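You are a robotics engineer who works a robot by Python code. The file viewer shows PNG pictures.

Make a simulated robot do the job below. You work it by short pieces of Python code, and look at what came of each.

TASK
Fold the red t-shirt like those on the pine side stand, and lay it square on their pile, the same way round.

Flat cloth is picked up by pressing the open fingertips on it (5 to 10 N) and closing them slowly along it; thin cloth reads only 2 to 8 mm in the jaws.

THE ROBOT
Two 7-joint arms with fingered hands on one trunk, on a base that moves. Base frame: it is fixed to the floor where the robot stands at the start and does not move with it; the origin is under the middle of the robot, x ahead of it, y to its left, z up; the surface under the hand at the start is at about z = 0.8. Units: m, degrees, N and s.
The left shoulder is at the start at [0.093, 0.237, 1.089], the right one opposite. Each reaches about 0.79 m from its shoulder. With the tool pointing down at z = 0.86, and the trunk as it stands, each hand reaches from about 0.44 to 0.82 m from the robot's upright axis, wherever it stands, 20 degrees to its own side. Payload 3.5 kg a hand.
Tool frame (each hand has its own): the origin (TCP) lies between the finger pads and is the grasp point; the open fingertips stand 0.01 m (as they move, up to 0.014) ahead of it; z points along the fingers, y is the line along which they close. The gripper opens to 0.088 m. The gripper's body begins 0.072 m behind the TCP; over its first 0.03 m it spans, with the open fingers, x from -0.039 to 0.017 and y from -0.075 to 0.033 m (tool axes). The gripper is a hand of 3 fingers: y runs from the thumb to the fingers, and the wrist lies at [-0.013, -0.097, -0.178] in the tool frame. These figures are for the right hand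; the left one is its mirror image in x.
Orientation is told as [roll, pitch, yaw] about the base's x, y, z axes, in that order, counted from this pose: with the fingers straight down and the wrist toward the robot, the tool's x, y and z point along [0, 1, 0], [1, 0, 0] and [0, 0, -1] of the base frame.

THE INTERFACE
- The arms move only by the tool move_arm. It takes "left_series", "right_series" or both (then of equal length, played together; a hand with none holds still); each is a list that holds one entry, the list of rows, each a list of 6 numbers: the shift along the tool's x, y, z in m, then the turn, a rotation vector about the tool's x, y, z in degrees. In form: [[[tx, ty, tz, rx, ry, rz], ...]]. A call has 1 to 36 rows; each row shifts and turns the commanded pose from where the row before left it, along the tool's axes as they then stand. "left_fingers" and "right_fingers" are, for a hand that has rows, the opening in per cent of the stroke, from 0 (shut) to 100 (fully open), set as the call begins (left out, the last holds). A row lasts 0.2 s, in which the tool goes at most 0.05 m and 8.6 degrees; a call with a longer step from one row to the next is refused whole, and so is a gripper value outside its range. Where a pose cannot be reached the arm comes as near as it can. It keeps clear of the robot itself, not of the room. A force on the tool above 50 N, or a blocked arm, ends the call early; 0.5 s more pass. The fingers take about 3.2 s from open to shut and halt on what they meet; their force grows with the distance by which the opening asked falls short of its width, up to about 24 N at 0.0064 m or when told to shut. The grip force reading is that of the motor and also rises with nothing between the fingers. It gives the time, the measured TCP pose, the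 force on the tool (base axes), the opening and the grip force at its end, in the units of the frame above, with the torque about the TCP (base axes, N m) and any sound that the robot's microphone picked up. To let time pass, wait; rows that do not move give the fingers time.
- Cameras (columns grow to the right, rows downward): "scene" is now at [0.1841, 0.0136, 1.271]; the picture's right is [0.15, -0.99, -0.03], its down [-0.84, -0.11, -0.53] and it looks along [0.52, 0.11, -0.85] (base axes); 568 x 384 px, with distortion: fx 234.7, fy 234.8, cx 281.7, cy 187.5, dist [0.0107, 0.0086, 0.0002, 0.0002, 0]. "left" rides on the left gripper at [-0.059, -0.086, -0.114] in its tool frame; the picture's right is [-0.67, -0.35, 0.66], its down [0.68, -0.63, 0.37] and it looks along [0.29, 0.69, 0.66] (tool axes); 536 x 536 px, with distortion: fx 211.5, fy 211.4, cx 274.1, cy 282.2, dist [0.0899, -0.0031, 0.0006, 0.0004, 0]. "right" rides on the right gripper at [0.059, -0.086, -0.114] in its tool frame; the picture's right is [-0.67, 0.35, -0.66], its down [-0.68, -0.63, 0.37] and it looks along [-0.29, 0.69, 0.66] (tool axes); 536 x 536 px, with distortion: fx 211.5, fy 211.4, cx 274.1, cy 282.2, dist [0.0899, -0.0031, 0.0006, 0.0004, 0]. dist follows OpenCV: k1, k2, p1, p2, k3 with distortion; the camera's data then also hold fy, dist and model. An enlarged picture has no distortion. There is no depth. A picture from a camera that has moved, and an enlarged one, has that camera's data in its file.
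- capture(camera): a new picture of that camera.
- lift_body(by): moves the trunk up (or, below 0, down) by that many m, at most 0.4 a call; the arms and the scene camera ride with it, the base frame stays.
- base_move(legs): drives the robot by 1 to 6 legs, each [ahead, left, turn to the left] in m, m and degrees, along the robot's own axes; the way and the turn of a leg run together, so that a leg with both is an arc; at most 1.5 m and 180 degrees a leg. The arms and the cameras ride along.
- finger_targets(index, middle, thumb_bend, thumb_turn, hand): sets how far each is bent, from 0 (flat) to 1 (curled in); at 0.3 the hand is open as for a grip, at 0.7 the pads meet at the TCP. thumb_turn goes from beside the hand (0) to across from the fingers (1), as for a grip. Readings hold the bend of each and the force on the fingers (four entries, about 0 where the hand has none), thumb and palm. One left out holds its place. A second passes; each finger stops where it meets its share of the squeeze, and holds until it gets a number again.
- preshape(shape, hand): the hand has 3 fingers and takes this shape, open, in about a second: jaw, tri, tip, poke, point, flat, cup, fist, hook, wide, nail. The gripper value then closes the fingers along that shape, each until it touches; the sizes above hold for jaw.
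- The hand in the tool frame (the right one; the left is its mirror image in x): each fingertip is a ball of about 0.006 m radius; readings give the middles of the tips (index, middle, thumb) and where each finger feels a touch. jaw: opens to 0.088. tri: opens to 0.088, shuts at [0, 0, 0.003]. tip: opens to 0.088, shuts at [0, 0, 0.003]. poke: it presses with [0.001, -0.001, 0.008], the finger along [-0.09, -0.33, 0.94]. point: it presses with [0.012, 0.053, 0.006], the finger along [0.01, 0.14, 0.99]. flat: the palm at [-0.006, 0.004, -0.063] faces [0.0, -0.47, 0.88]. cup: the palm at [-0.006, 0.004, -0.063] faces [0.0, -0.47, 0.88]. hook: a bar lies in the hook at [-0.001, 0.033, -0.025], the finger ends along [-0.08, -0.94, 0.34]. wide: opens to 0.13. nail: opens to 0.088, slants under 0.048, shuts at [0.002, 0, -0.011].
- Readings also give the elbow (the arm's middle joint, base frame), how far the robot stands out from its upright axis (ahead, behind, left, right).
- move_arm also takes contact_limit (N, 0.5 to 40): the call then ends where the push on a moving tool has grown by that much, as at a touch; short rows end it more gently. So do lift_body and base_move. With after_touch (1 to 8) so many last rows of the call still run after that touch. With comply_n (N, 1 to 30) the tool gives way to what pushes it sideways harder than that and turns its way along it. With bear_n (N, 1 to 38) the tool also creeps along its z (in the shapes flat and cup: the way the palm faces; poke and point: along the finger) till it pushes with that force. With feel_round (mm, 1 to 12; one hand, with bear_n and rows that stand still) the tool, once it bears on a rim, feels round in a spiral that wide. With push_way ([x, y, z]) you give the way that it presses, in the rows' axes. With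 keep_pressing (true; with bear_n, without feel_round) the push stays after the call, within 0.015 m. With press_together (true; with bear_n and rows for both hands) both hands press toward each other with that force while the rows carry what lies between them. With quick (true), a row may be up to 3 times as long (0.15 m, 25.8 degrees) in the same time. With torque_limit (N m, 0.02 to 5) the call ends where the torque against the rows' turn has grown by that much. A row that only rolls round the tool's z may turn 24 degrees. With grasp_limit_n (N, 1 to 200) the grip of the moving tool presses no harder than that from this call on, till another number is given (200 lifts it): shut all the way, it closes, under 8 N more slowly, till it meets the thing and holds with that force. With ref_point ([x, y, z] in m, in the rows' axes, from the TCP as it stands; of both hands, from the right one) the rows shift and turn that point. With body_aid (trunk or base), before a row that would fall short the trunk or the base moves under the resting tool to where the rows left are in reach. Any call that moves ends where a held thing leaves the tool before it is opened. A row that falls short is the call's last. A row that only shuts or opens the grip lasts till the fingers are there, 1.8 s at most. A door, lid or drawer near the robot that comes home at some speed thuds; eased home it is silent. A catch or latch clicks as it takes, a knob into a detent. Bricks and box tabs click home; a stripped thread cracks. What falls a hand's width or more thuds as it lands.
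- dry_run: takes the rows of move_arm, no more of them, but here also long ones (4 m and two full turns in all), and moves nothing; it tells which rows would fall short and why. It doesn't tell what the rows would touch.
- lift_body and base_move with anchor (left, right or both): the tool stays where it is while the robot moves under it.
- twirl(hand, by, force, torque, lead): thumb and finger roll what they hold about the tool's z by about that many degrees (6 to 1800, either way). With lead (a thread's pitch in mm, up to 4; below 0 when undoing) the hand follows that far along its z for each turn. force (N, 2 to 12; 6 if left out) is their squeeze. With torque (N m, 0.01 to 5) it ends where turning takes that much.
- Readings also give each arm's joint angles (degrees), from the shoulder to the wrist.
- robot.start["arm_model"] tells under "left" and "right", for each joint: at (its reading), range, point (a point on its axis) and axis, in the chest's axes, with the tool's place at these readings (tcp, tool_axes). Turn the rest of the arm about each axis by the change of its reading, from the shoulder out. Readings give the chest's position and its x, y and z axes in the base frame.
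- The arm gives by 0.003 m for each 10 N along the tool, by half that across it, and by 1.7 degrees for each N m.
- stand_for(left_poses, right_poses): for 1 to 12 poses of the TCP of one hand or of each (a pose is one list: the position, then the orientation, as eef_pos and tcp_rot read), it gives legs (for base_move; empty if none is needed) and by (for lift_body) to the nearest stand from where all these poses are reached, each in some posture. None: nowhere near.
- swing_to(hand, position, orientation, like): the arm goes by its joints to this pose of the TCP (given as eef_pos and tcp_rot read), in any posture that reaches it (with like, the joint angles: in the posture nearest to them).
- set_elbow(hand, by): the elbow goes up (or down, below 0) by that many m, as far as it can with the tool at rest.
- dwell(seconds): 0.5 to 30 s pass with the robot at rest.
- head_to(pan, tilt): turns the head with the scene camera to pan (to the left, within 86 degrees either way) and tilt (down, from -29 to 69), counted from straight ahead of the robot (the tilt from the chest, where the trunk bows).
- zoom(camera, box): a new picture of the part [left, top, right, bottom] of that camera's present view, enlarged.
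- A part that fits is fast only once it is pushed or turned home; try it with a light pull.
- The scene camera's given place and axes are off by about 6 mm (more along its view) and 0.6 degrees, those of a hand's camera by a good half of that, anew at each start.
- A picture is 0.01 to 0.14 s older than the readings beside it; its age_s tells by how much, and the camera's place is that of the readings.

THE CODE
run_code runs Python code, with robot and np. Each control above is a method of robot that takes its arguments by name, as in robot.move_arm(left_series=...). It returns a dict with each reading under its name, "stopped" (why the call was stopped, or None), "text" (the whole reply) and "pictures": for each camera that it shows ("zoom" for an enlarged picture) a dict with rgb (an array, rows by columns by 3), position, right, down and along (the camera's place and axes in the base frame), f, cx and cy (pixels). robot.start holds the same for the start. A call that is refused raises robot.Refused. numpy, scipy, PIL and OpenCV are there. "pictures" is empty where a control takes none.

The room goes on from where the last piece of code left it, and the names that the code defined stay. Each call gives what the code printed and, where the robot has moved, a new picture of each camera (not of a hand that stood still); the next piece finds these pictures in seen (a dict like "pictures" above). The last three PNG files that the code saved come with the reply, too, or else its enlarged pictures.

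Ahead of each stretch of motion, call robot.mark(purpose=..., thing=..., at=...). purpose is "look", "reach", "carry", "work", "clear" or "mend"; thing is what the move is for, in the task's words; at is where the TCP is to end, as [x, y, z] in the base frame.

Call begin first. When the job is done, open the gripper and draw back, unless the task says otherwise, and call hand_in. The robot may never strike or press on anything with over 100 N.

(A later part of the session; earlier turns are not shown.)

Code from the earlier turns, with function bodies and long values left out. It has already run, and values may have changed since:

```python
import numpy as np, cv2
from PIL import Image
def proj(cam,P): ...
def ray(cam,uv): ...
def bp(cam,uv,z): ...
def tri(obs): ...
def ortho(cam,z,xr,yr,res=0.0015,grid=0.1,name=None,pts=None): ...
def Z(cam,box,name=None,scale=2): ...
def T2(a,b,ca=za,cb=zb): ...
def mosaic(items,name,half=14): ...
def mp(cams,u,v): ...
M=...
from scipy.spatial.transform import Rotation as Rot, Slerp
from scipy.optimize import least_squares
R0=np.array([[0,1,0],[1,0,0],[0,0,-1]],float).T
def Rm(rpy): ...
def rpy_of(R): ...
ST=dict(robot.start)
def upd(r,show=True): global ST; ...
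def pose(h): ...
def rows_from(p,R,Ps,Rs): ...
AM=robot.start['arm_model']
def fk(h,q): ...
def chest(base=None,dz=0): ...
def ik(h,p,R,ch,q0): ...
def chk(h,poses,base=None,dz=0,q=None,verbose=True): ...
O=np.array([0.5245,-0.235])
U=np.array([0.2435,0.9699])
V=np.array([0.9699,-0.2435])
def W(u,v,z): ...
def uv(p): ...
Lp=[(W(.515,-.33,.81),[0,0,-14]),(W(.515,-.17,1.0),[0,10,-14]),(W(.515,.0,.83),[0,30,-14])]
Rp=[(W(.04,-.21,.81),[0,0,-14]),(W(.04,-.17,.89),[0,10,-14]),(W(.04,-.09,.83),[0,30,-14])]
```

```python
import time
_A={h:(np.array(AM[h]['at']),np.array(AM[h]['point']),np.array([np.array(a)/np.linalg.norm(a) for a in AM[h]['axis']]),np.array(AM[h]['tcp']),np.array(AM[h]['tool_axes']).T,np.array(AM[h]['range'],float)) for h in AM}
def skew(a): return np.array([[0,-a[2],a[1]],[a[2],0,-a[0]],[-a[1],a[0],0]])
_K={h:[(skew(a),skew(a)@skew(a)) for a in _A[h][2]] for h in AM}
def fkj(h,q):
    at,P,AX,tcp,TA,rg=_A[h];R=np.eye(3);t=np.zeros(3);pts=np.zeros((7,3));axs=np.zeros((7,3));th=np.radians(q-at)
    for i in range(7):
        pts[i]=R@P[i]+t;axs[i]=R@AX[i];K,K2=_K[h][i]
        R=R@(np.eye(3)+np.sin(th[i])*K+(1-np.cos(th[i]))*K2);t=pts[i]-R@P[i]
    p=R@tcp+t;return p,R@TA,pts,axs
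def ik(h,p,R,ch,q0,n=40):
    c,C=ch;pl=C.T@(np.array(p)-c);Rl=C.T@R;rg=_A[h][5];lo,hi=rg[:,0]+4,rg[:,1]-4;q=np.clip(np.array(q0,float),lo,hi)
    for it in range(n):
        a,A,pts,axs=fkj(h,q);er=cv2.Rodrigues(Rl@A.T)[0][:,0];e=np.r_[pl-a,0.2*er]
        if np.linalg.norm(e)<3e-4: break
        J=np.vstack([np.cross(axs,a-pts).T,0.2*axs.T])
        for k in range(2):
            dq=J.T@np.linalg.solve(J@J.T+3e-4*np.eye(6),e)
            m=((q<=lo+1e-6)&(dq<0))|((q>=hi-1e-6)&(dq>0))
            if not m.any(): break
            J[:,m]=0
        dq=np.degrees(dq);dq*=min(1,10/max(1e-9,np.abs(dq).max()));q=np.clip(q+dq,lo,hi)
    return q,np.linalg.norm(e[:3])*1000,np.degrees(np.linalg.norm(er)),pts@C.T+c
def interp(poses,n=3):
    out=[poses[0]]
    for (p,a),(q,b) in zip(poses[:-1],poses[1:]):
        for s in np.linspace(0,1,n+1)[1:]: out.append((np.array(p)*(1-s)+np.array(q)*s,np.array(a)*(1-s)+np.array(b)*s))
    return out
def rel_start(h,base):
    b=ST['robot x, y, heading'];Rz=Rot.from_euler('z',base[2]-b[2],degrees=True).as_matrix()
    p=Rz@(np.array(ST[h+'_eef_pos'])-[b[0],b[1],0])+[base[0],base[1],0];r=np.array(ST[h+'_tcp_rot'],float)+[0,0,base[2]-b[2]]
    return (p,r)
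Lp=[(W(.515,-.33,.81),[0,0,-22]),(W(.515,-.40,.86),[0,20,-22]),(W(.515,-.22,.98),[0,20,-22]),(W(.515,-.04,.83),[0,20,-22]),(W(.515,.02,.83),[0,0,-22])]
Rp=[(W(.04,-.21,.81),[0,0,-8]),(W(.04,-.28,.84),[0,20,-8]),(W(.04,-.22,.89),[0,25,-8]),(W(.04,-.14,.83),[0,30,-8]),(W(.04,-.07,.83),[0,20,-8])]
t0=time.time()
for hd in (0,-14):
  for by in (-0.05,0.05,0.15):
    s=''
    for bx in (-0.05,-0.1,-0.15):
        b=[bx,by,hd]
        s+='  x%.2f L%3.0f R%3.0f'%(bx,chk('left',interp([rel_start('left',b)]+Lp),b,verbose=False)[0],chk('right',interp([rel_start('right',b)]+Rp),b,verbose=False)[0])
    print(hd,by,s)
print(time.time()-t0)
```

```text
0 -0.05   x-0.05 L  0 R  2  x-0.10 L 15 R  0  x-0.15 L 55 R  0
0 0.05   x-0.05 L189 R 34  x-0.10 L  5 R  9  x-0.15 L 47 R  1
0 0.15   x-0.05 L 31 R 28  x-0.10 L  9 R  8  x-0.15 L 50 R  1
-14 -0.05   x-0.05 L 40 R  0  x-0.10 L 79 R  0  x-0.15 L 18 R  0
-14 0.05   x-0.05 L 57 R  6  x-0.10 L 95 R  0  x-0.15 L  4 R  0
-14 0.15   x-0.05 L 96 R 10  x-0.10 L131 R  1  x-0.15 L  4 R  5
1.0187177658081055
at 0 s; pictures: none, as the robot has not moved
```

```python
for hd in (0,-6):
  for by in (-0.04,0.0,0.04):
    s=''
    for bx in (-0.06,-0.08,-0.1,-0.12):
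        b=[bx,by,hd]
        s+='  x%.2f L%3.0f R%3.0f'%(bx,chk('left',interp([rel_start('left',b)]+Lp),b,verbose=False)[0],chk('right',interp([rel_start('right',b)]+Rp),b,verbose=False)[0])
    print(hd,by,s)
b=[-0.09,0.0,0]
chk('left',interp([rel_start('left',b)]+Lp,2),b);chk('right',interp([rel_start('right',b)]+Rp,2),b)
# same path, shifted, through the robot's own dry run
def dry(L=None,R=None,shift=(0,0,0)):
    kw={}
    for h,P in (('left',L),('right',R)):
        if P is not None:
            p,Rr=pose(h);kw[h+'_series']=[rows_from(p,Rr,[np.array(a)+shift for a,b in P],[Rm(b) for a,b in P])]
    r=robot.dry_run(**kw);print(r['text']);return r
dry(Lp,Rp,(0.09,0,0));
```

```text
0 -0.04   x-0.06 L  0 R  1  x-0.08 L  0 R  0  x-0.10 L 14 R  0  x-0.12 L 30 R  0
0 0.0   x-0.06 L  0 R 26  x-0.08 L  0 R  6  x-0.10 L  8 R  2  x-0.12 L 25 R  0
0 0.04   x-0.06 L192 R 25  x-0.08 L  0 R 19  x-0.10 L  5 R  8  x-0.12 L 22 R  5
-6 -0.04   x-0.06 L 96 R  0  x-0.08 L  0 R  0  x-0.10 L  0 R  0  x-0.12 L 13 R  0
-6 0.0   x-0.06 L  0 R  2  x-0.08 L  0 R  0  x-0.10 L  0 R  0  x-0.12 L  6 R  0
-6 0.04   x-0.06 L116 R 14  x-0.08 L  0 R  6  x-0.10 L  0 R  3  x-0.12 L  3 R  0
left [0.399 0.27  1.037] [-0.  0.  0.] err 0mm 0deg [  63.   78.  -19.  123.  111. -116.   92.] elb [0.16 0.5  1.09]
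left [0.364 0.307 0.924] [ -0.   0. -11.] err 0mm 0deg [ 25.  72.   2. 130.  93. -97.  64.] elb [0.07 0.52 1.  ]
left [0.33  0.345 0.81 ] [  0.   0. -22.] err 0mm 0deg [  2.  56.  10. 126.  83. -84.  28.] elb [-0.02  0.49  0.92]
left [0.296 0.353 0.835] [  0.  10. -22.] err 0mm 0deg [  2.  67.  11. 129.  95. -92.  39.] elb [-0.01  0.52  0.97]
left [0.262 0.362 0.86 ] [  0.  20. -22.] err 0mm 0deg [ -0.  78.  14. 131. 108. -99.  46.] elb [-0.    0.54  1.02]
left [0.349 0.34  0.92 ] [  0.  20. -22.] err 0mm 0deg [  38.   82.  -13.  117.  117. -104.   51.] elb [0.09 0.52 1.06]
left [0.437 0.318 0.98 ] [  0.  20. -22.] err 0mm 0deg [  66.   71.  -28.   96.  122. -119.   54.] elb [0.18 0.48 1.07]
left [0.524 0.296 0.905] [  0.  20. -22.] err 0mm 0deg [  69.   52.  -29.   73.  102. -113.   39.] elb [0.24 0.41 1.02]
left [0.611 0.274 0.83 ] [  0.  20. -22.] err 0mm 0deg [ 89.  28. -32.  11.  82. -85.  -0.] elb [0.3  0.27 1.06]
left [0.64  0.267 0.83 ] [  0.  10. -22.] err 0mm 0deg [ 86.  29. -31.  16.  82. -75.  -5.] elb [0.3  0.28 1.05]
left [0.669 0.26  0.83 ] [  0.   0. -22.] err 1mm 0deg [ 87.  28. -29.  11.  83. -61. -16.] elb [0.3  0.27 1.05]
right [ 0.41  -0.179  1.074] [-0.  0. -0.] err 0mm 0deg [ 113.   77.  -73.  120. -128.   98. -140.] elb [ 0.19 -0.45  1.21]
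right [ 0.37  -0.162  0.942] [-0.  0. -4.] err 0mm 0deg [ 101.   73.  -80.  135. -149.   96. -115.] elb [ 0.21 -0.44  1.17]
right [ 0.331 -0.145  0.81 ] [ 0.  0. -8.] err 2mm 1deg [ 133.   35. -143.  135. -160.   64.  -42.] elb [ 0.27 -0.25  1.25]
right [ 0.297 -0.137  0.825] [-0. 10. -8.] err 0mm 0deg [ 137.   39. -141.  138. -148.   54.  -46.] elb [ 0.25 -0.27  1.27]
right [ 0.263 -0.128  0.84 ] [ 0. 20. -8.] err 0mm 0deg [ 141.   41. -141.  139. -130.   43.  -54.] elb [ 0.24 -0.27  1.3 ]
right [ 0.292 -0.135  0.865] [ 0. 22. -8.] err 0mm 0deg [ 146.   45. -143.  133. -109.   37.  -75.] elb [ 0.22 -0.29  1.31]
right [ 0.321 -0.143  0.89 ] [ 0. 25. -8.] err 0mm 0deg [ 147.   49. -143.  126.  -91.   39.  -99.] elb [ 0.21 -0.31  1.32]
right [ 0.36  -0.152  0.86 ] [ 0. 28. -8.] err 0mm 0deg [ 138.   48. -141.  115.  -85.   40. -110.] elb [ 0.24 -0.31  1.28]
right [ 0.398 -0.162  0.83 ] [ 0. 30. -8.] err 0mm 0deg [ 129.   47. -138.  103.  -79.   42. -123.] elb [ 0.26 -0.31  1.24]
right [ 0.432 -0.171  0.83 ] [ 0. 25. -8.] err 0mm 0deg [ 128.   46. -139.   99.  -81.   40. -122.] elb [ 0.27 -0.31  1.24]
right [ 0.466 -0.179  0.83 ] [ 0. 20. -8.] err 0mm 0deg [ 127.   45. -140.   95.  -84.   37. -120.] elb [ 0.27 -0.3   1.23]
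every row is in reach
left fingertips at the last pose, as now bent (base frame): [[0.802, 0.237, 0.83], [0.808, 0.249, 0.829], [0.712, 0.278, 0.831]]
right fingertips at the last pose, as now bent (base frame): [[0.601, -0.181, 0.813], [0.6, -0.195, 0.811], [0.509, -0.173, 0.847]]
at 0 s; pictures: scene
```

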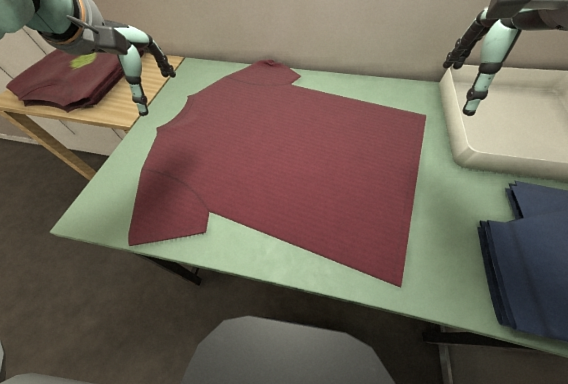

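```python
robot.mark(purpose='reach',thing='red t-shirt, near sleeve and hem corner',at=W(.515,-.33,.81).tolist())
r=upd(robot.base_move(legs=[[-0.095,-0.005,-6]]));print(r['text'])
```

```text
t 1.7 stopped None base [-0.0926, 0.0011, -5.8]
  left [0.421, 0.2193, 1.0369] [-0.1, 0.1, -5.9] F [-1.5, 0.3, -0.6] w 0.0876 gf 0.0 ff [0.0, 0.0, 0.0, 0.0, 0.0, 0.1]
  right [0.3865, -0.2284, 1.0738] [0.0, 0.3, -6.1] F [-1.3, 0.1, -0.2] w 0.0876 gf 0.0 ff [0.0, 0.0, 0.1, 0.0, 0.1, 0.0]
t: 1.7
left_eef_pos: [0.421, 0.2193, 1.0369]
left_tcp_rot: [-0.1, 0.1, -5.9]
left_ft_force: [-1.5, 0.3, -0.6]
left_torque: [-0.04, -0.14, -0.09]
left_grip_width: 0.0876
left_grip_force: 0.0
left_shape: jaw
left_bend: [0.3, 0.3, 0.3, 0.97]
left_finger forces: [0.0, 0.0, 0.0, 0.0, 0.0, 0.1]
left_fingertips: [[-0.0052, 0.0486, 0.0024], [0.0086, 0.0499, 0.0025], [0.0007, -0.0504, 0.0017]]
left_joint angles: [63.5, 78.4, -19.3, 123.9, 111.3, -116.0, 92.5]
left_elbow: [0.201, 0.47, 1.091]
right_eef_pos: [0.3865, -0.2284, 1.0738]
right_tcp_rot: [0.0, 0.3, -6.1]
right_ft_force: [-1.3, 0.1, -0.2]
right_torque: [-0.09, 0.03, 0.43]
right_grip_width: 0.0876
right_grip_force: 0.0
right_shape: jaw
right_bend: [0.3, 0.3, 0.3, 0.97]
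right_finger forces: [0.0, 0.0, 0.1, 0.0, 0.1, 0.0]
right_fingertips: [[0.0049, 0.0493, 0.0021], [-0.0092, 0.0499, 0.0028], [-0.0002, -0.0502, 0.0003]]
right_joint angles: [113.8, 77.7, -72.3, 120.1, -128.1, 98.6, -139.8]
right_elbow: [0.136, -0.473, 1.216]
trunk travel left (down, up): [-0.17, 0.284]
robot x, y, heading: [-0.0926, 0.0011, -5.8]
stands out: [0.57, 0.24, 0.57, 0.51]
chest position: [-0.0577, -0.0033, 1.0894]
chest axes: [[0.9714, -0.1008, -0.215], [0.1031, 0.9947, -0.0003], [0.2138, -0.0218, 0.9766]]
head pan, tilt: [8.9, 45.8]
at 2 s; pictures: scene, right, left
```

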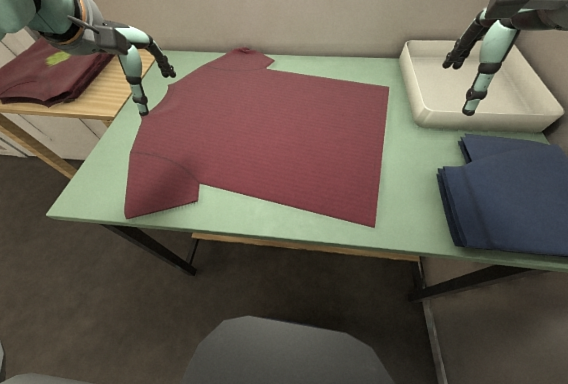

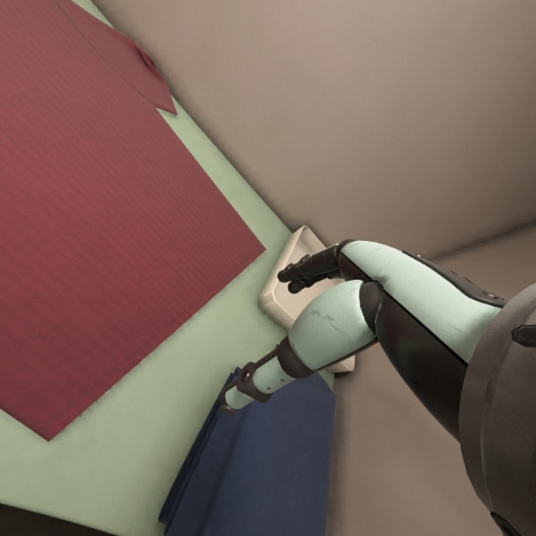

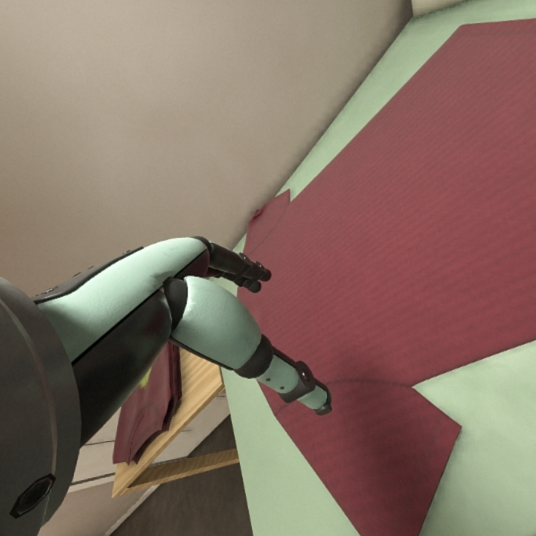

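```python
from scipy.interpolate import PchipInterpolator, CubicSpline
S1=dict(seen)
print('wall',bp(S1['scene'],(423,290),0.0),bp(S1['scene'],(436,383),0.0),bp(S1['scene'],(420,290),0.08),bp(S1['scene'],(445,383),0.08))
print('hemN',bp(S1['scene'],(375,227),0.8),bp(S1['right'],(49,441),0.8),'hemF',bp(S1['scene'],(389,87),0.8),bp(S1['right'],(265,249),0.8),bp(S1['left'],(461,26),0.8))
print('slvN2',bp(S1['left'],(461,427),0.8),'pitN',bp(S1['left'],(413,386),0.8))
def path(h,wps,n,ease=True,start=None):
    p,R=pose(h) if start is None else start
    X=[np.r_[p,rpy_of(R)]]+[np.r_[a,b] for a,b in wps];X=np.array(X,float)
    for i in range(1,len(X)): X[i,3:]=X[i-1,3:]+(X[i,3:]-X[i-1,3:]+180)%360-180
    return X
def sample(X,ts,n,ease=True):
    f=PchipInterpolator(ts,X) if len(X)>2 else (lambda s:X[0]+np.outer(s,X[1]-X[0]))
    s=np.linspace(0,1,n+1)[1:]
    if ease: s=0.5*s+0.5*(s*s*(3-2*s))
    return f(s)
def plan(L=None,R=None,n=None,v=0.03,ts=None,hold=0):
    Xs={h:path(h,w,0) for h,w in (('left',L),('right',R)) if w is not None}
    seg=[np.maximum(np.linalg.norm(np.diff(X[:,:3],axis=0),axis=1)/v,np.linalg.norm(np.diff(X[:,3:],axis=0),axis=1)/6.0) for X in Xs.values()]
    seg=np.maximum(np.max(seg,axis=0),0.3)
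    if ts is None: ts=np.r_[0,np.cumsum(seg)]/seg.sum()
    if n is None: n=max(2,int(np.ceil(seg.sum()*1.15)))
    kw={}
    for h,X in Xs.items():
        Y=sample(X,ts,n);p,Rr=pose(h)
        kw[h+'_series']=[rows_from(p,Rr,Y[:,:3],[Rm(a) for a in Y[:,3:]])+[[0.]*6]*hold]
    return kw
def go(L=None,R=None,n=None,v=0.03,ts=None,hold=0,dry_only=False,check=True,**k):
    kw=plan(L,R,n,v,ts,hold)
    if check or dry_only:
        t=robot.dry_run(**kw)['text']
        if dry_only or not t.startswith('every row is in reach'):
            print('DRY',len(list(kw.values())[0][0]),'rows:',t);return None
    return upd(robot.move_arm(**kw,**k))
gL=W(.512,-.327,.81);gR=W(.04,-.21,.81)
robot.mark(purpose='reach',thing='red t-shirt, near sleeve and hem corner',at=gL.tolist())
r=go(L=[(gL+[0,0,0.035],[0,0,-20])],R=[(gR+[0,0,0.035],[0,0,-12])],left_fingers=52,right_fingers=52)
if r: print(r['left_fingertips'],r['right_fingertips'],r['left_joint angles'],r['right_joint angles'],r['chest position'])
```

```text
wall [ 0.30742895 -0.64510068  0.        ] [-0.0413755  -0.59939343  0.        ] [ 0.29296425 -0.59146795  0.08      ] [-0.03058769 -0.5951503   0.08      ]
hemN [ 0.28907278 -0.1766556   0.8       ] [ 0.28794923 -0.18625315  0.8       ] hemF [ 0.76024577 -0.29239798  0.8       ] [ 0.7708598  -0.30136841  0.8       ] [ 0.77563547 -0.31198736  0.8       ]
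slvN2 [0.337641   0.21046194 0.8       ] pitN [0.38618841 0.21578981 0.8       ]
t 4.8 stopped None base [-0.0924, 0.0011, -5.8]
  left [0.331, 0.3412, 0.8468] [-0.2, -0.1, -20.0] F [1.3, -0.5, -0.2] w 0.0455 gf 0.0 ff [0.1, 0.1, 0.1, 0.1, 0.0, 0.0]
  right [0.33, -0.1453, 0.8466] [0.0, -0.1, -12.0] F [-0.1, -0.5, 1.1] w 0.0451 gf 0.2 ff [0.0, 0.0, 0.0, 0.0, 0.0, 0.0]
[[-0.005, 0.0285, 0.0031], [0.009, 0.0289, 0.0024], [0.0005, -0.0284, 0.0024]] [[0.0052, 0.0285, 0.0025], [-0.009, 0.0289, 0.0034], [0.0002, -0.0294, 0.0022]] [-5.4, 53.6, 25.4, 132.1, 89.1, -93.2, 34.6] [103.6, 53.2, -99.9, 134.0, -164.1, 98.2, -91.0] [-0.0582, -0.0026, 1.0904]
at 5 s; pictures: scene, right, left
```

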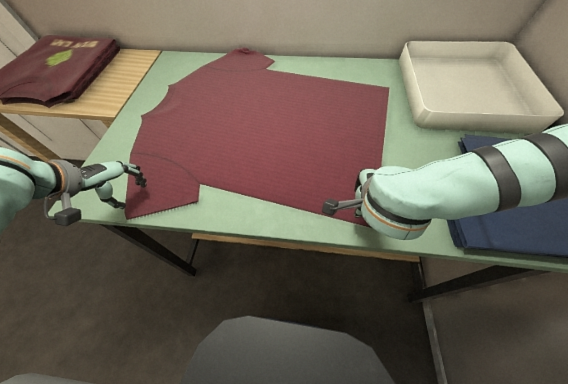

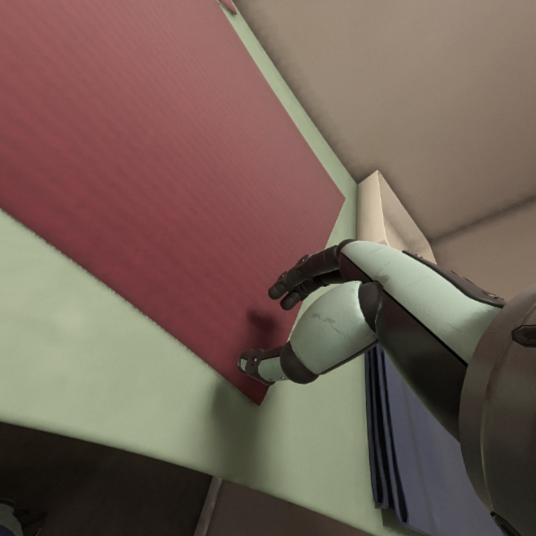

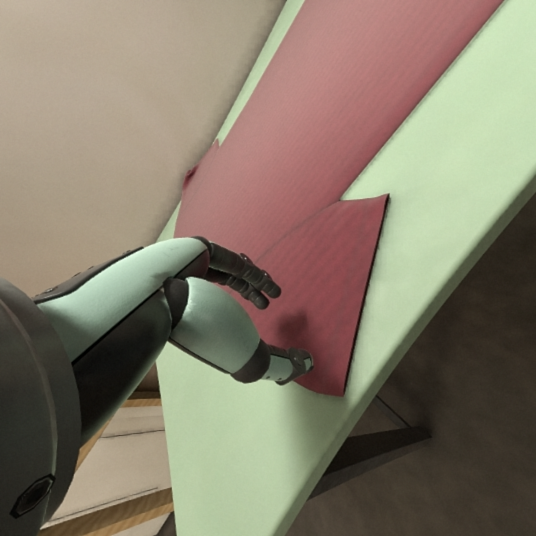

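```python
S2=dict(seen)
zp=Z('scene',[0,25,135,116],'a.png')
ortho(zp,0.83,(0.55,1.1),(0.5,1.1),res=0.0007,grid=0.05,name='b.png')
def tipsW(h):
    p,R=pose(h);return np.array(ST[h+'_fingertips'])@R.T+p
a=ortho(S2['left'],0.803,(0.24,0.44),(0.2,0.44),res=0.0004,grid=0.02,pts=tipsW('left'))
b=ortho(S2['right'],0.803,(0.24,0.44),(-0.26,-0.02),res=0.0004,grid=0.02,pts=tipsW('right'))
Image.fromarray(np.hstack([a,b])).save('c.png')
print(tri([(S1['right'],(49,441)),(S2['right'],(260,405)),(S1['scene'],(375,227))]))
print(tri([(S1['left'],(461,427)),(S2['left'],(389,194))]))
```

```text
(array([ 0.28832432, -0.18227892,  0.80515637]), [array([-3.9, -1.2]), array([-4.8, -0.5]), array([ 3.6, -0.5])])
(array([0.33776207, 0.2098681 , 0.80718864]), [array([-0.5, -0.2]), array([ 0.5, -0.2])])
at 5 s; pictures: a.png, b.png, c.png
```

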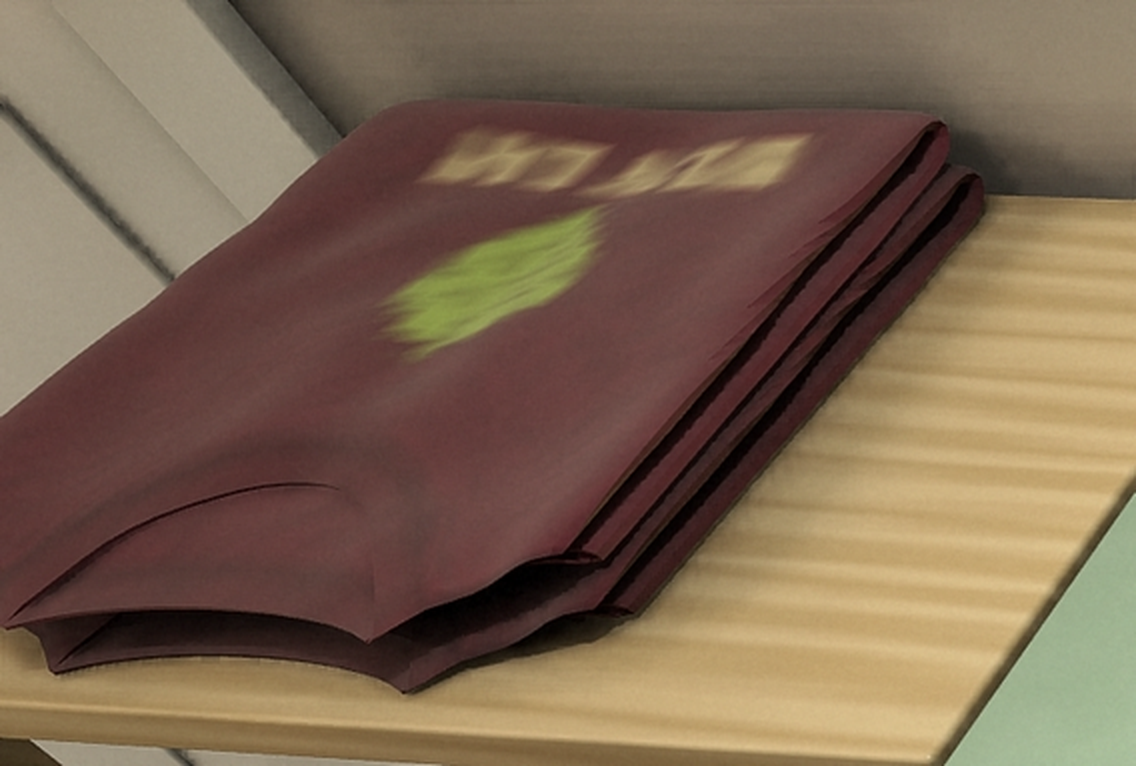

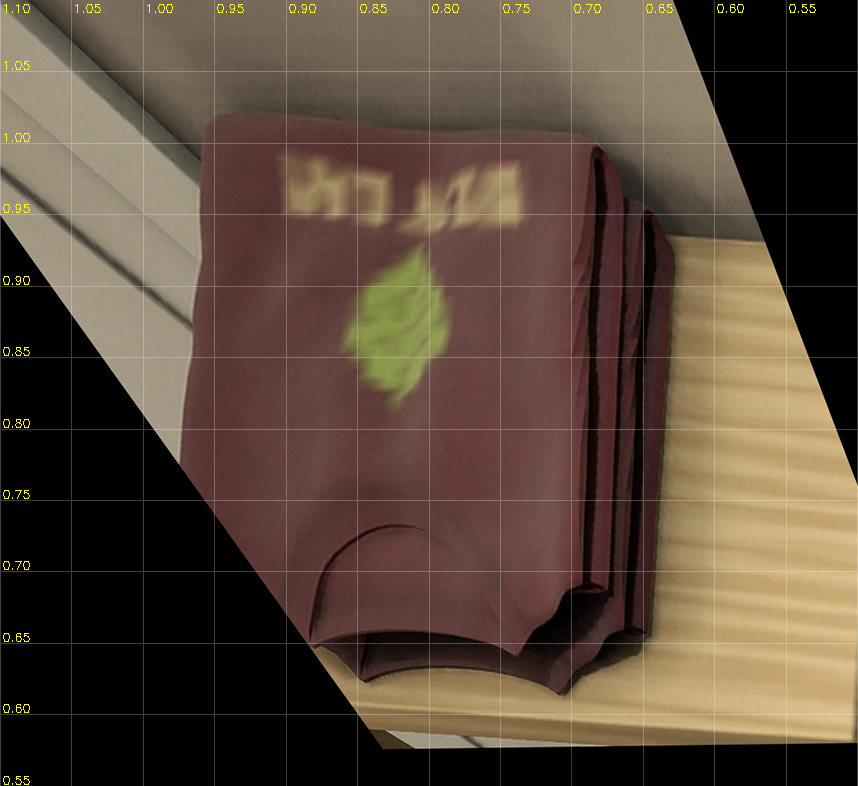

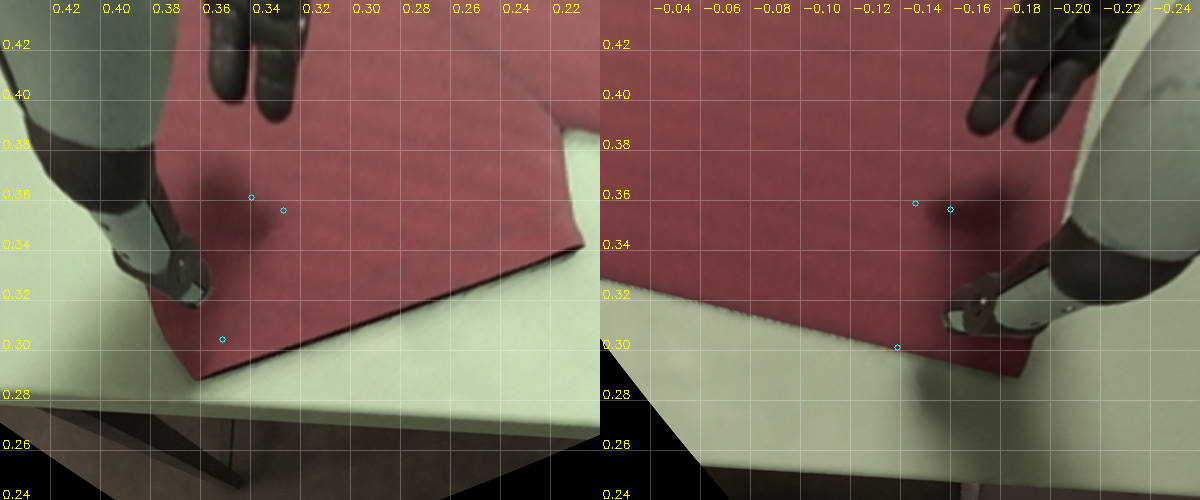

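```python
pL=np.r_[0.330,0.342,0.0];pR=np.r_[0.334,-0.155,0.0]
robot.mark(purpose='reach',thing='red t-shirt, near sleeve and hem corner',at=[0.330,0.342,0.812])
r=go(L=[(pL+[0,0,0.825],[0,0,-20]),(pL+[0,0,0.803],[0,0,-20])],R=[(pR+[0,0,0.825],[0,0,-12]),(pR+[0,0,0.803],[0,0,-12])],n=10,contact_limit=5)
```

```text
t 7.3 stopped stopped in row 10 (left hand): the force on the tool changed by as much as was asked; the commanded pose now lies on the row's line, as far along as the tool got base [-0.0924, 0.0011, -5.8]
  left [0.3303, 0.3421, 0.812] [0.2, 0.0, -20.0] F [0.0, -0.1, 2.3] w 0.0453 gf 0.1 ff [0.0, 0.0, 0.0, 0.0, 0.0, 0.0]
  right [0.3335, -0.1555, 0.8121] [-0.1, -0.2, -12.0] F [0.8, 0.0, 0.5] w 0.0446 gf 0.0 ff [0.1, 0.0, 0.1, 0.0, 0.0, 0.0]
at 7 s; pictures: scene, right, left
```

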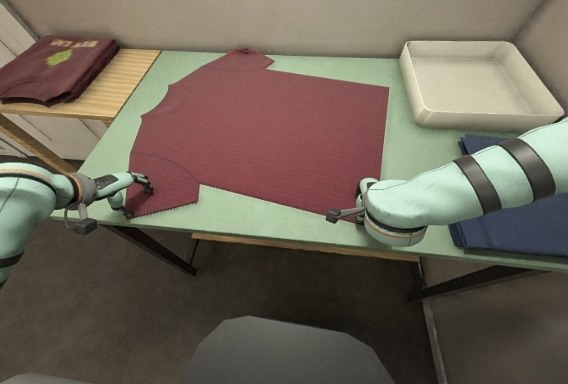

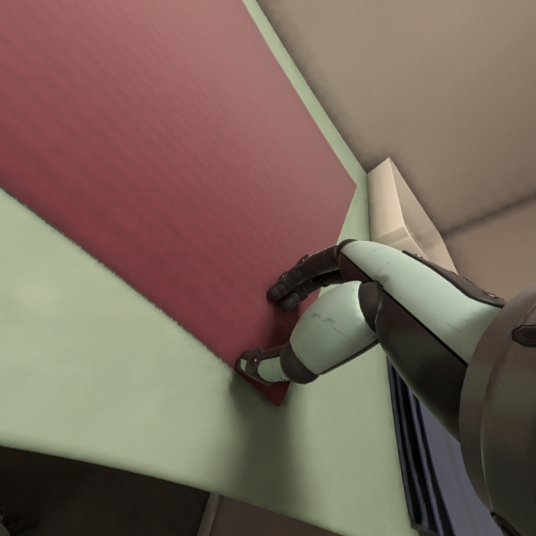

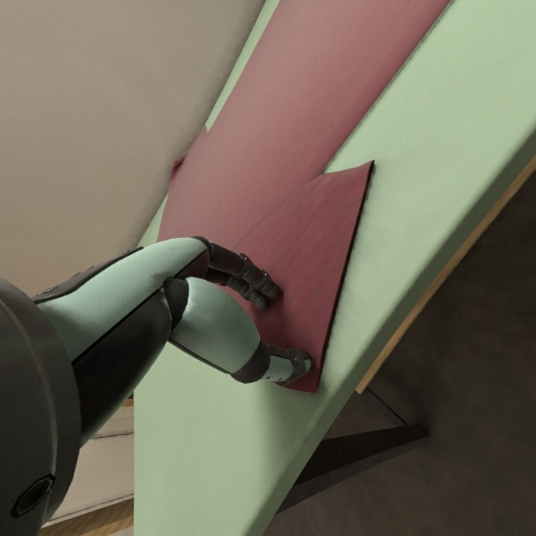

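```python
robot.mark(purpose='work',thing='red t-shirt: pinch the near sleeve and hem corner',at=[0.330,0.342,0.809])
Z6=[0.]*6
r=upd(robot.move_arm(left_series=[[Z6]*5],right_series=[[Z6]*5],bear_n=7))
print(r['text'][:400])
if min(r['left_ft_force'][2],r['right_ft_force'][2])>4:
    r=upd(robot.move_arm(left_series=[[Z6]*10],right_series=[[Z6]*10],bear_n=7,left_fingers=0,right_fingers=0))
    print(r['left_fingertips'],r['right_fingertips'])
    Z('left',[220,250,380,410]);Z('right',[190,250,350,410])
```

```text
t 8.8 stopped None base [-0.0924, 0.0011, -5.8]
  left [0.33, 0.342, 0.8115] [0.3, -0.2, -20.0] F [1.3, 0.3, 7.7] w 0.0455 gf 0.1 ff [0.0, 0.1, 0.0, 0.0, 0.0, 0.1]
  right [0.3335, -0.1551, 0.8108] [0.0, -0.5, -12.0] F [1.4, -0.3, 6.0] w 0.0453 gf 0.1 ff [0.0, 0.1, 0.0, 0.1, 0.0, 0.1]
t: 8.8
left_eef_pos: [0.33, 0.342, 0.8115]
left_tcp_rot: [0.3, -0.2, -20.0]
left_ft_force: [1.3, 0.3, 7.7]
left_mean force: [0.77, 0.7, 6.15]
left_torque: [0.05, 0.1, -0.07]
left_grip_width: 0.0455
left_grip_force: 0.1
left_shape: jaw
left_bend: [0.49, 0.49, 0.5, 1.0]
left_finger forces: [0.0, 0.1, 0.0, 0.0, 0.0, 0.1]
left_fingertips: [[-0.005, 0.0285, 0.0031], [0.009, 0.0289, 0.0024], [0.0001, -0
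t 13.6 stopped None base [-0.0924, 0.0011, -5.8]
  left [0.33, 0.3413, 0.8119] [0.3, 0.0, -20.1] F [1.0, -0.3, 6.6] w 0.0 gf 24.3 ff [0.0, 0.0, 0.0, 0.0, 0.0, 0.1]
  right [0.3329, -0.1551, 0.8113] [-0.1, -0.2, -12.0] F [-0.9, -1.9, 7.2] w 0.0 gf 24.1 ff [0.0, 0.0, 0.0, 0.0, 0.0, 0.0]
[[-0.0043, 0.0069, 0.0022], [0.0088, 0.0011, 0.0043], [-0.0012, -0.0046, 0.0028]] [[0.0071, 0.0072, 0.003], [-0.0079, 0.0052, 0.0033], [0.0014, -0.0047, 0.0023]]
at 14 s; pictures: scene, right, left, 036_zoom.png, 037_zoom.png
```

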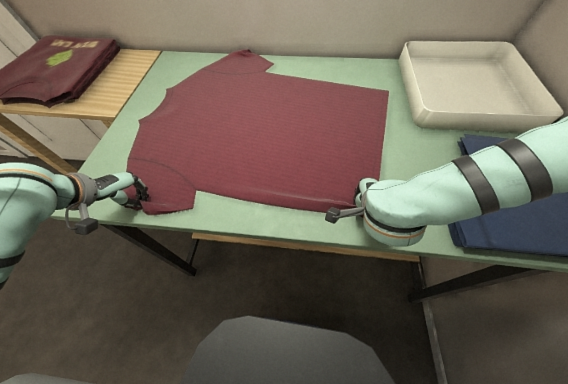

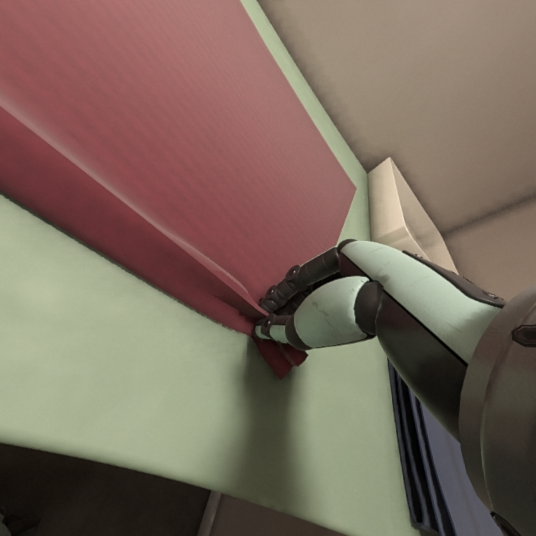

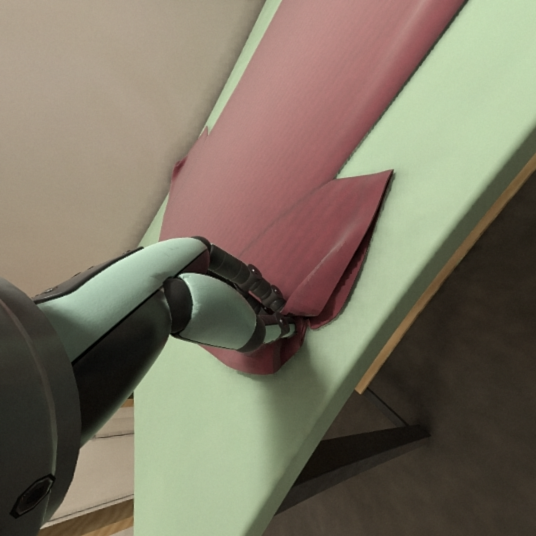

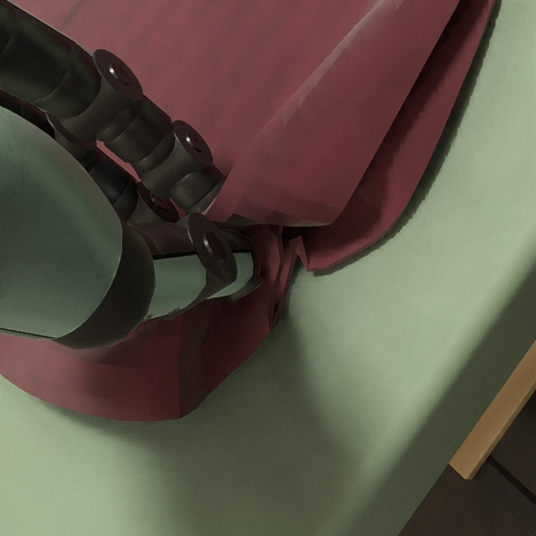

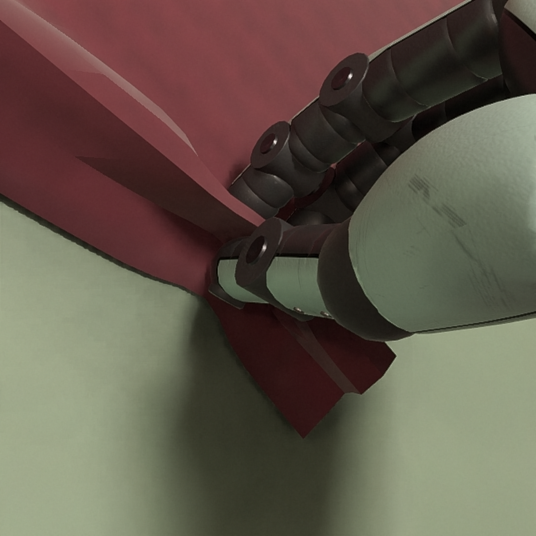

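```python
V3=np.r_[V,0];U3=np.r_[U,0];K3=np.array([0,0,1.])
a=pose('left')[0];b=pose('right')[0]
robot.mark(purpose='work',thing='red t-shirt: lift the near edge and draw it off the wall',at=(a-0.055*V3+0.045*K3).tolist())
r=go(L=[(a-0.008*V3+0.02*K3,[0,3,-20]),(a-0.055*V3+0.045*K3,[0,15,-20])],R=[(b-0.008*V3+0.018*K3,[0,4,-12]),(b-0.055*V3+0.035*K3,[0,18,-12])],v=0.012)
if r: ortho(robot.capture(camera='scene')['pictures']['scene'],0.805,(0.15,1.05),(-0.4,0.6),res=0.0011,grid=0.05,name='a.png')
```

```text
t 16.4 stopped None base [-0.0924, 0.0011, -5.8]
  left [0.277, 0.3551, 0.8541] [-0.2, 15.2, -19.8] F [1.0, -0.9, 0.6] w 0.0 gf 23.9 ff [0.0, 0.0, 0.0, 0.0, 0.1, 0.0]
  right [0.2803, -0.1418, 0.8436] [0.0, 18.4, -12.1] F [0.6, -1.2, 0.5] w 0.0 gf 23.9 ff [0.0, 0.0, 0.0, 0.0, 0.1, 0.0]
at 16 s; pictures: scene, right, left, a.png
```

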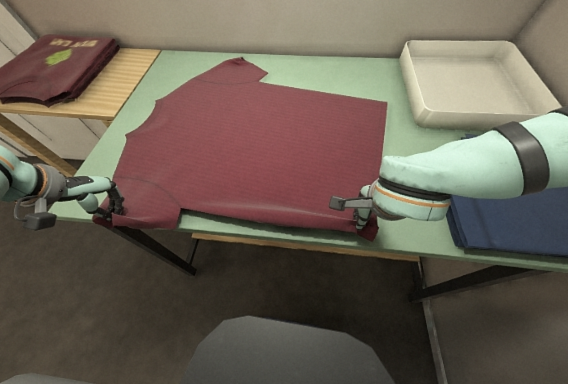

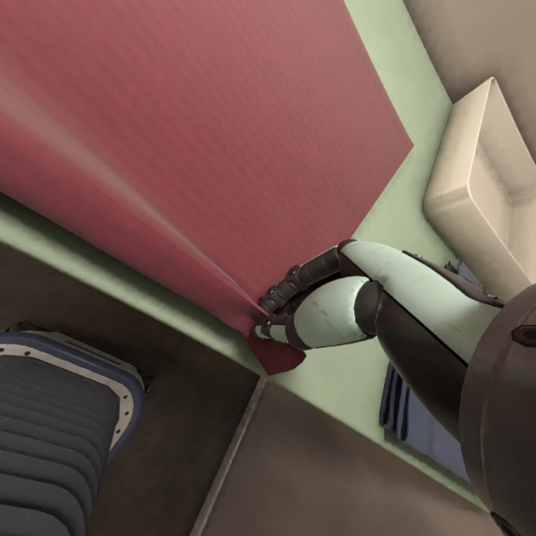

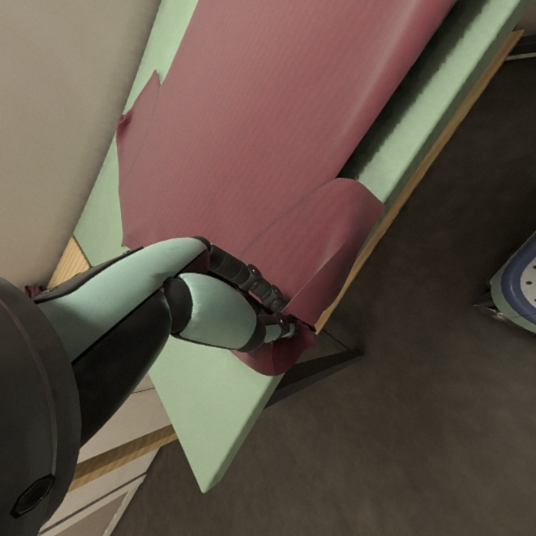

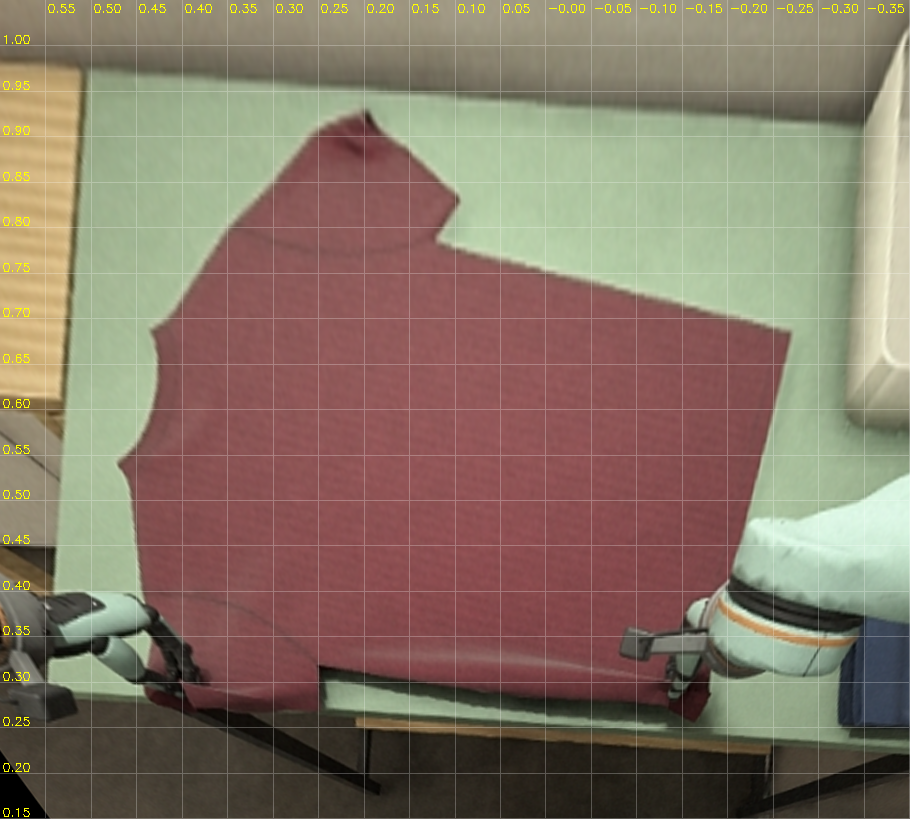

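```python
O=O-0.079*V
T=0.803
robot.mark(purpose='work',thing='red t-shirt: fold the near side in',at=W(.512,.025,T+.03).tolist())
r=go(L=[(W(.512,-.235,T+.115),[0,18,-20]),(W(.512,-.125,T+.155),[0,22,-20]),(W(.512,-.03,T+.115),[0,25,-20]),(W(.512,.015,T+.06),[0,25,-20])],
     R=[(W(.031,-.16,T+.055),[0,24,-12]),(W(.031,-.13,T+.065),[0,32,-13]),(W(.031,-.105,T+.058),[0,40,-14]),(W(.031,-.09,T+.045),[0,45,-14])],v=0.018)
def top(name='a.png',z=0.808,xr=(0.2,1.0),yr=(-0.35,0.6),res=0.001,cam=None,pts=None):
    c=cam or robot.capture(camera='scene')['pictures']['scene']
    ortho(c,z,xr,yr,res=res,grid=0.05,name=name,pts=pts);return c
def strip(name='a.png',z=0.808,ur=(-0.1,0.8),vr=(-0.25,0.42),res=0.0009,cam=None):
    c=cam or robot.capture(camera='scene')['pictures']['scene']
    vs=np.arange(vr[1],vr[0],-res);us=np.arange(ur[1],ur[0],-res);Vv,Uu=np.meshgrid(vs,us,indexing='ij')
    P=np.concatenate([O+Uu[...,None]*U+Vv[...,None]*V,np.full(Uu.shape+(1,),z)],-1);m=proj(c,P).astype(np.float32)
    im=cv2.remap(np.ascontiguousarray(c['rgb']),m[...,0],m[...,1],cv2.INTER_CUBIC);ov=im.copy()
    for v in np.arange(np.ceil(vr[0]/.05)*.05,vr[1],.05):
        y=int(round((vr[1]-v)/res));cv2.line(ov,(0,y),(im.shape[1],y),(255,255,255),1)
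        for q in (im,ov): cv2.putText(q,'%.2f'%v,(2,y-2),0,0.4,(255,255,0),1)
    for u in np.arange(np.ceil(ur[0]/.05)*.05,ur[1],.05):
        x=int(round((ur[1]-u)/res));cv2.line(ov,(x,0),(x,im.shape[0]),(255,255,255),1)
        for q in (im,ov): cv2.putText(q,'%.2f'%u,(x+2,12),0,0.4,(255,255,0),1)
    Image.fromarray(cv2.addWeighted(im,.8,ov,.2,0)).save(name);return c
if r: strip()
```

```text
t 22.0 stopped None base [-0.0924, 0.0011, -5.8]
  left [0.5872, 0.277, 0.8637] [0.2, 24.7, -20.1] F [-0.7, -0.9, 1.4] w 0.0 gf 24.3 ff [0.0, 0.1, 0.0, 0.1, 0.0, 0.0]
  right [0.3684, -0.1642, 0.848] [0.1, 44.6, -13.8] F [-0.4, -2.1, -0.4] w 0.0 gf 23.9 ff [0.0, 0.1, 0.0, 0.0, 0.0, 0.1]
at 22 s; pictures: scene, right, left, a.png
```

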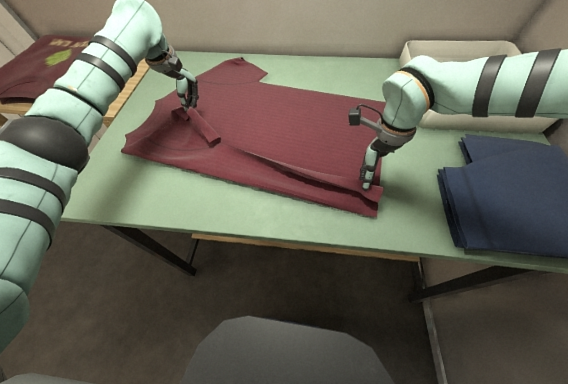

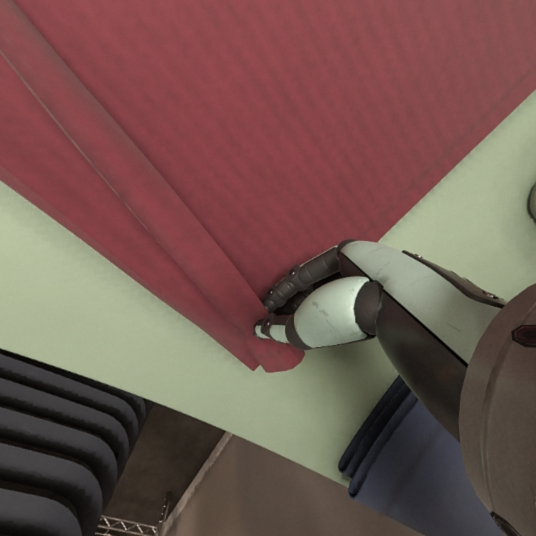

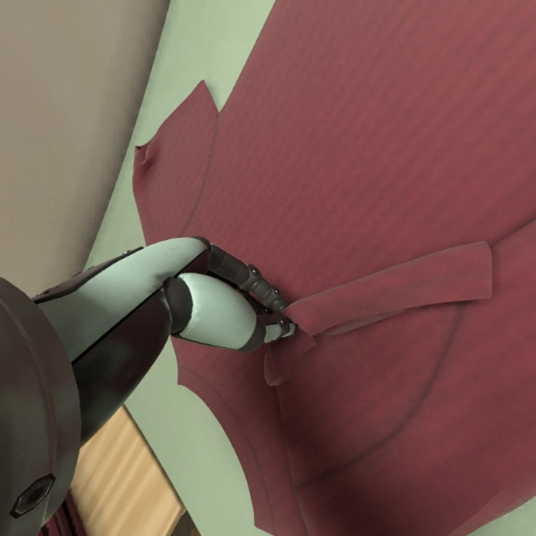

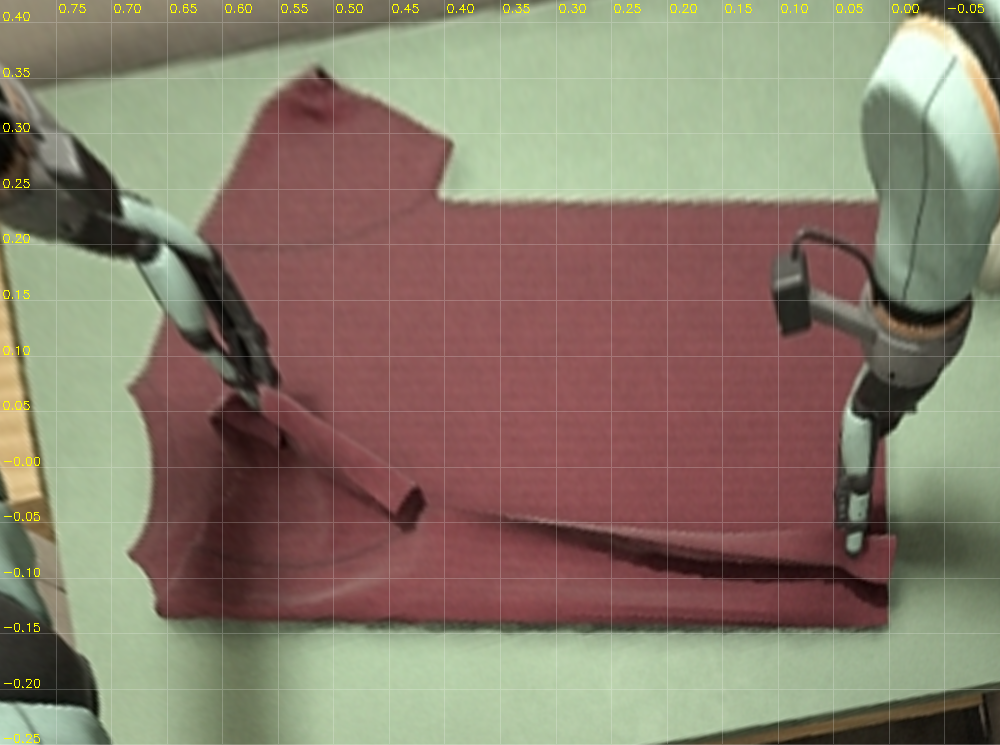

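```python
r=go(L=[(W(.512,.033,T+.03),[0,25,-20])],R=[(W(.031,-.07,T+.032),[0,47,-14])],v=0.012)
if r:
    Z('scene',[110,80,260,180],'a.png');Z('scene',[270,140,420,240],'b.png');strip('c.png')
```

```text
t 24.6 stopped None base [-0.0924, 0.0011, -5.8]
  left [0.6038, 0.2719, 0.8332] [-0.2, 25.3, -19.9] F [0.2, -0.2, -0.3] w 0.0 gf 24.1 ff [0.0, 0.1, 0.0, 0.0, 0.0, 0.0]
  right [0.3872, -0.1686, 0.8353] [-0.2, 46.8, -13.9] F [-1.4, -0.9, -0.5] w 0.0 gf 23.9 ff [0.0, 0.0, 0.0, 0.1, 0.0, 0.0]
at 25 s; pictures: scene, right, left, a.png, b.png, c.png
```

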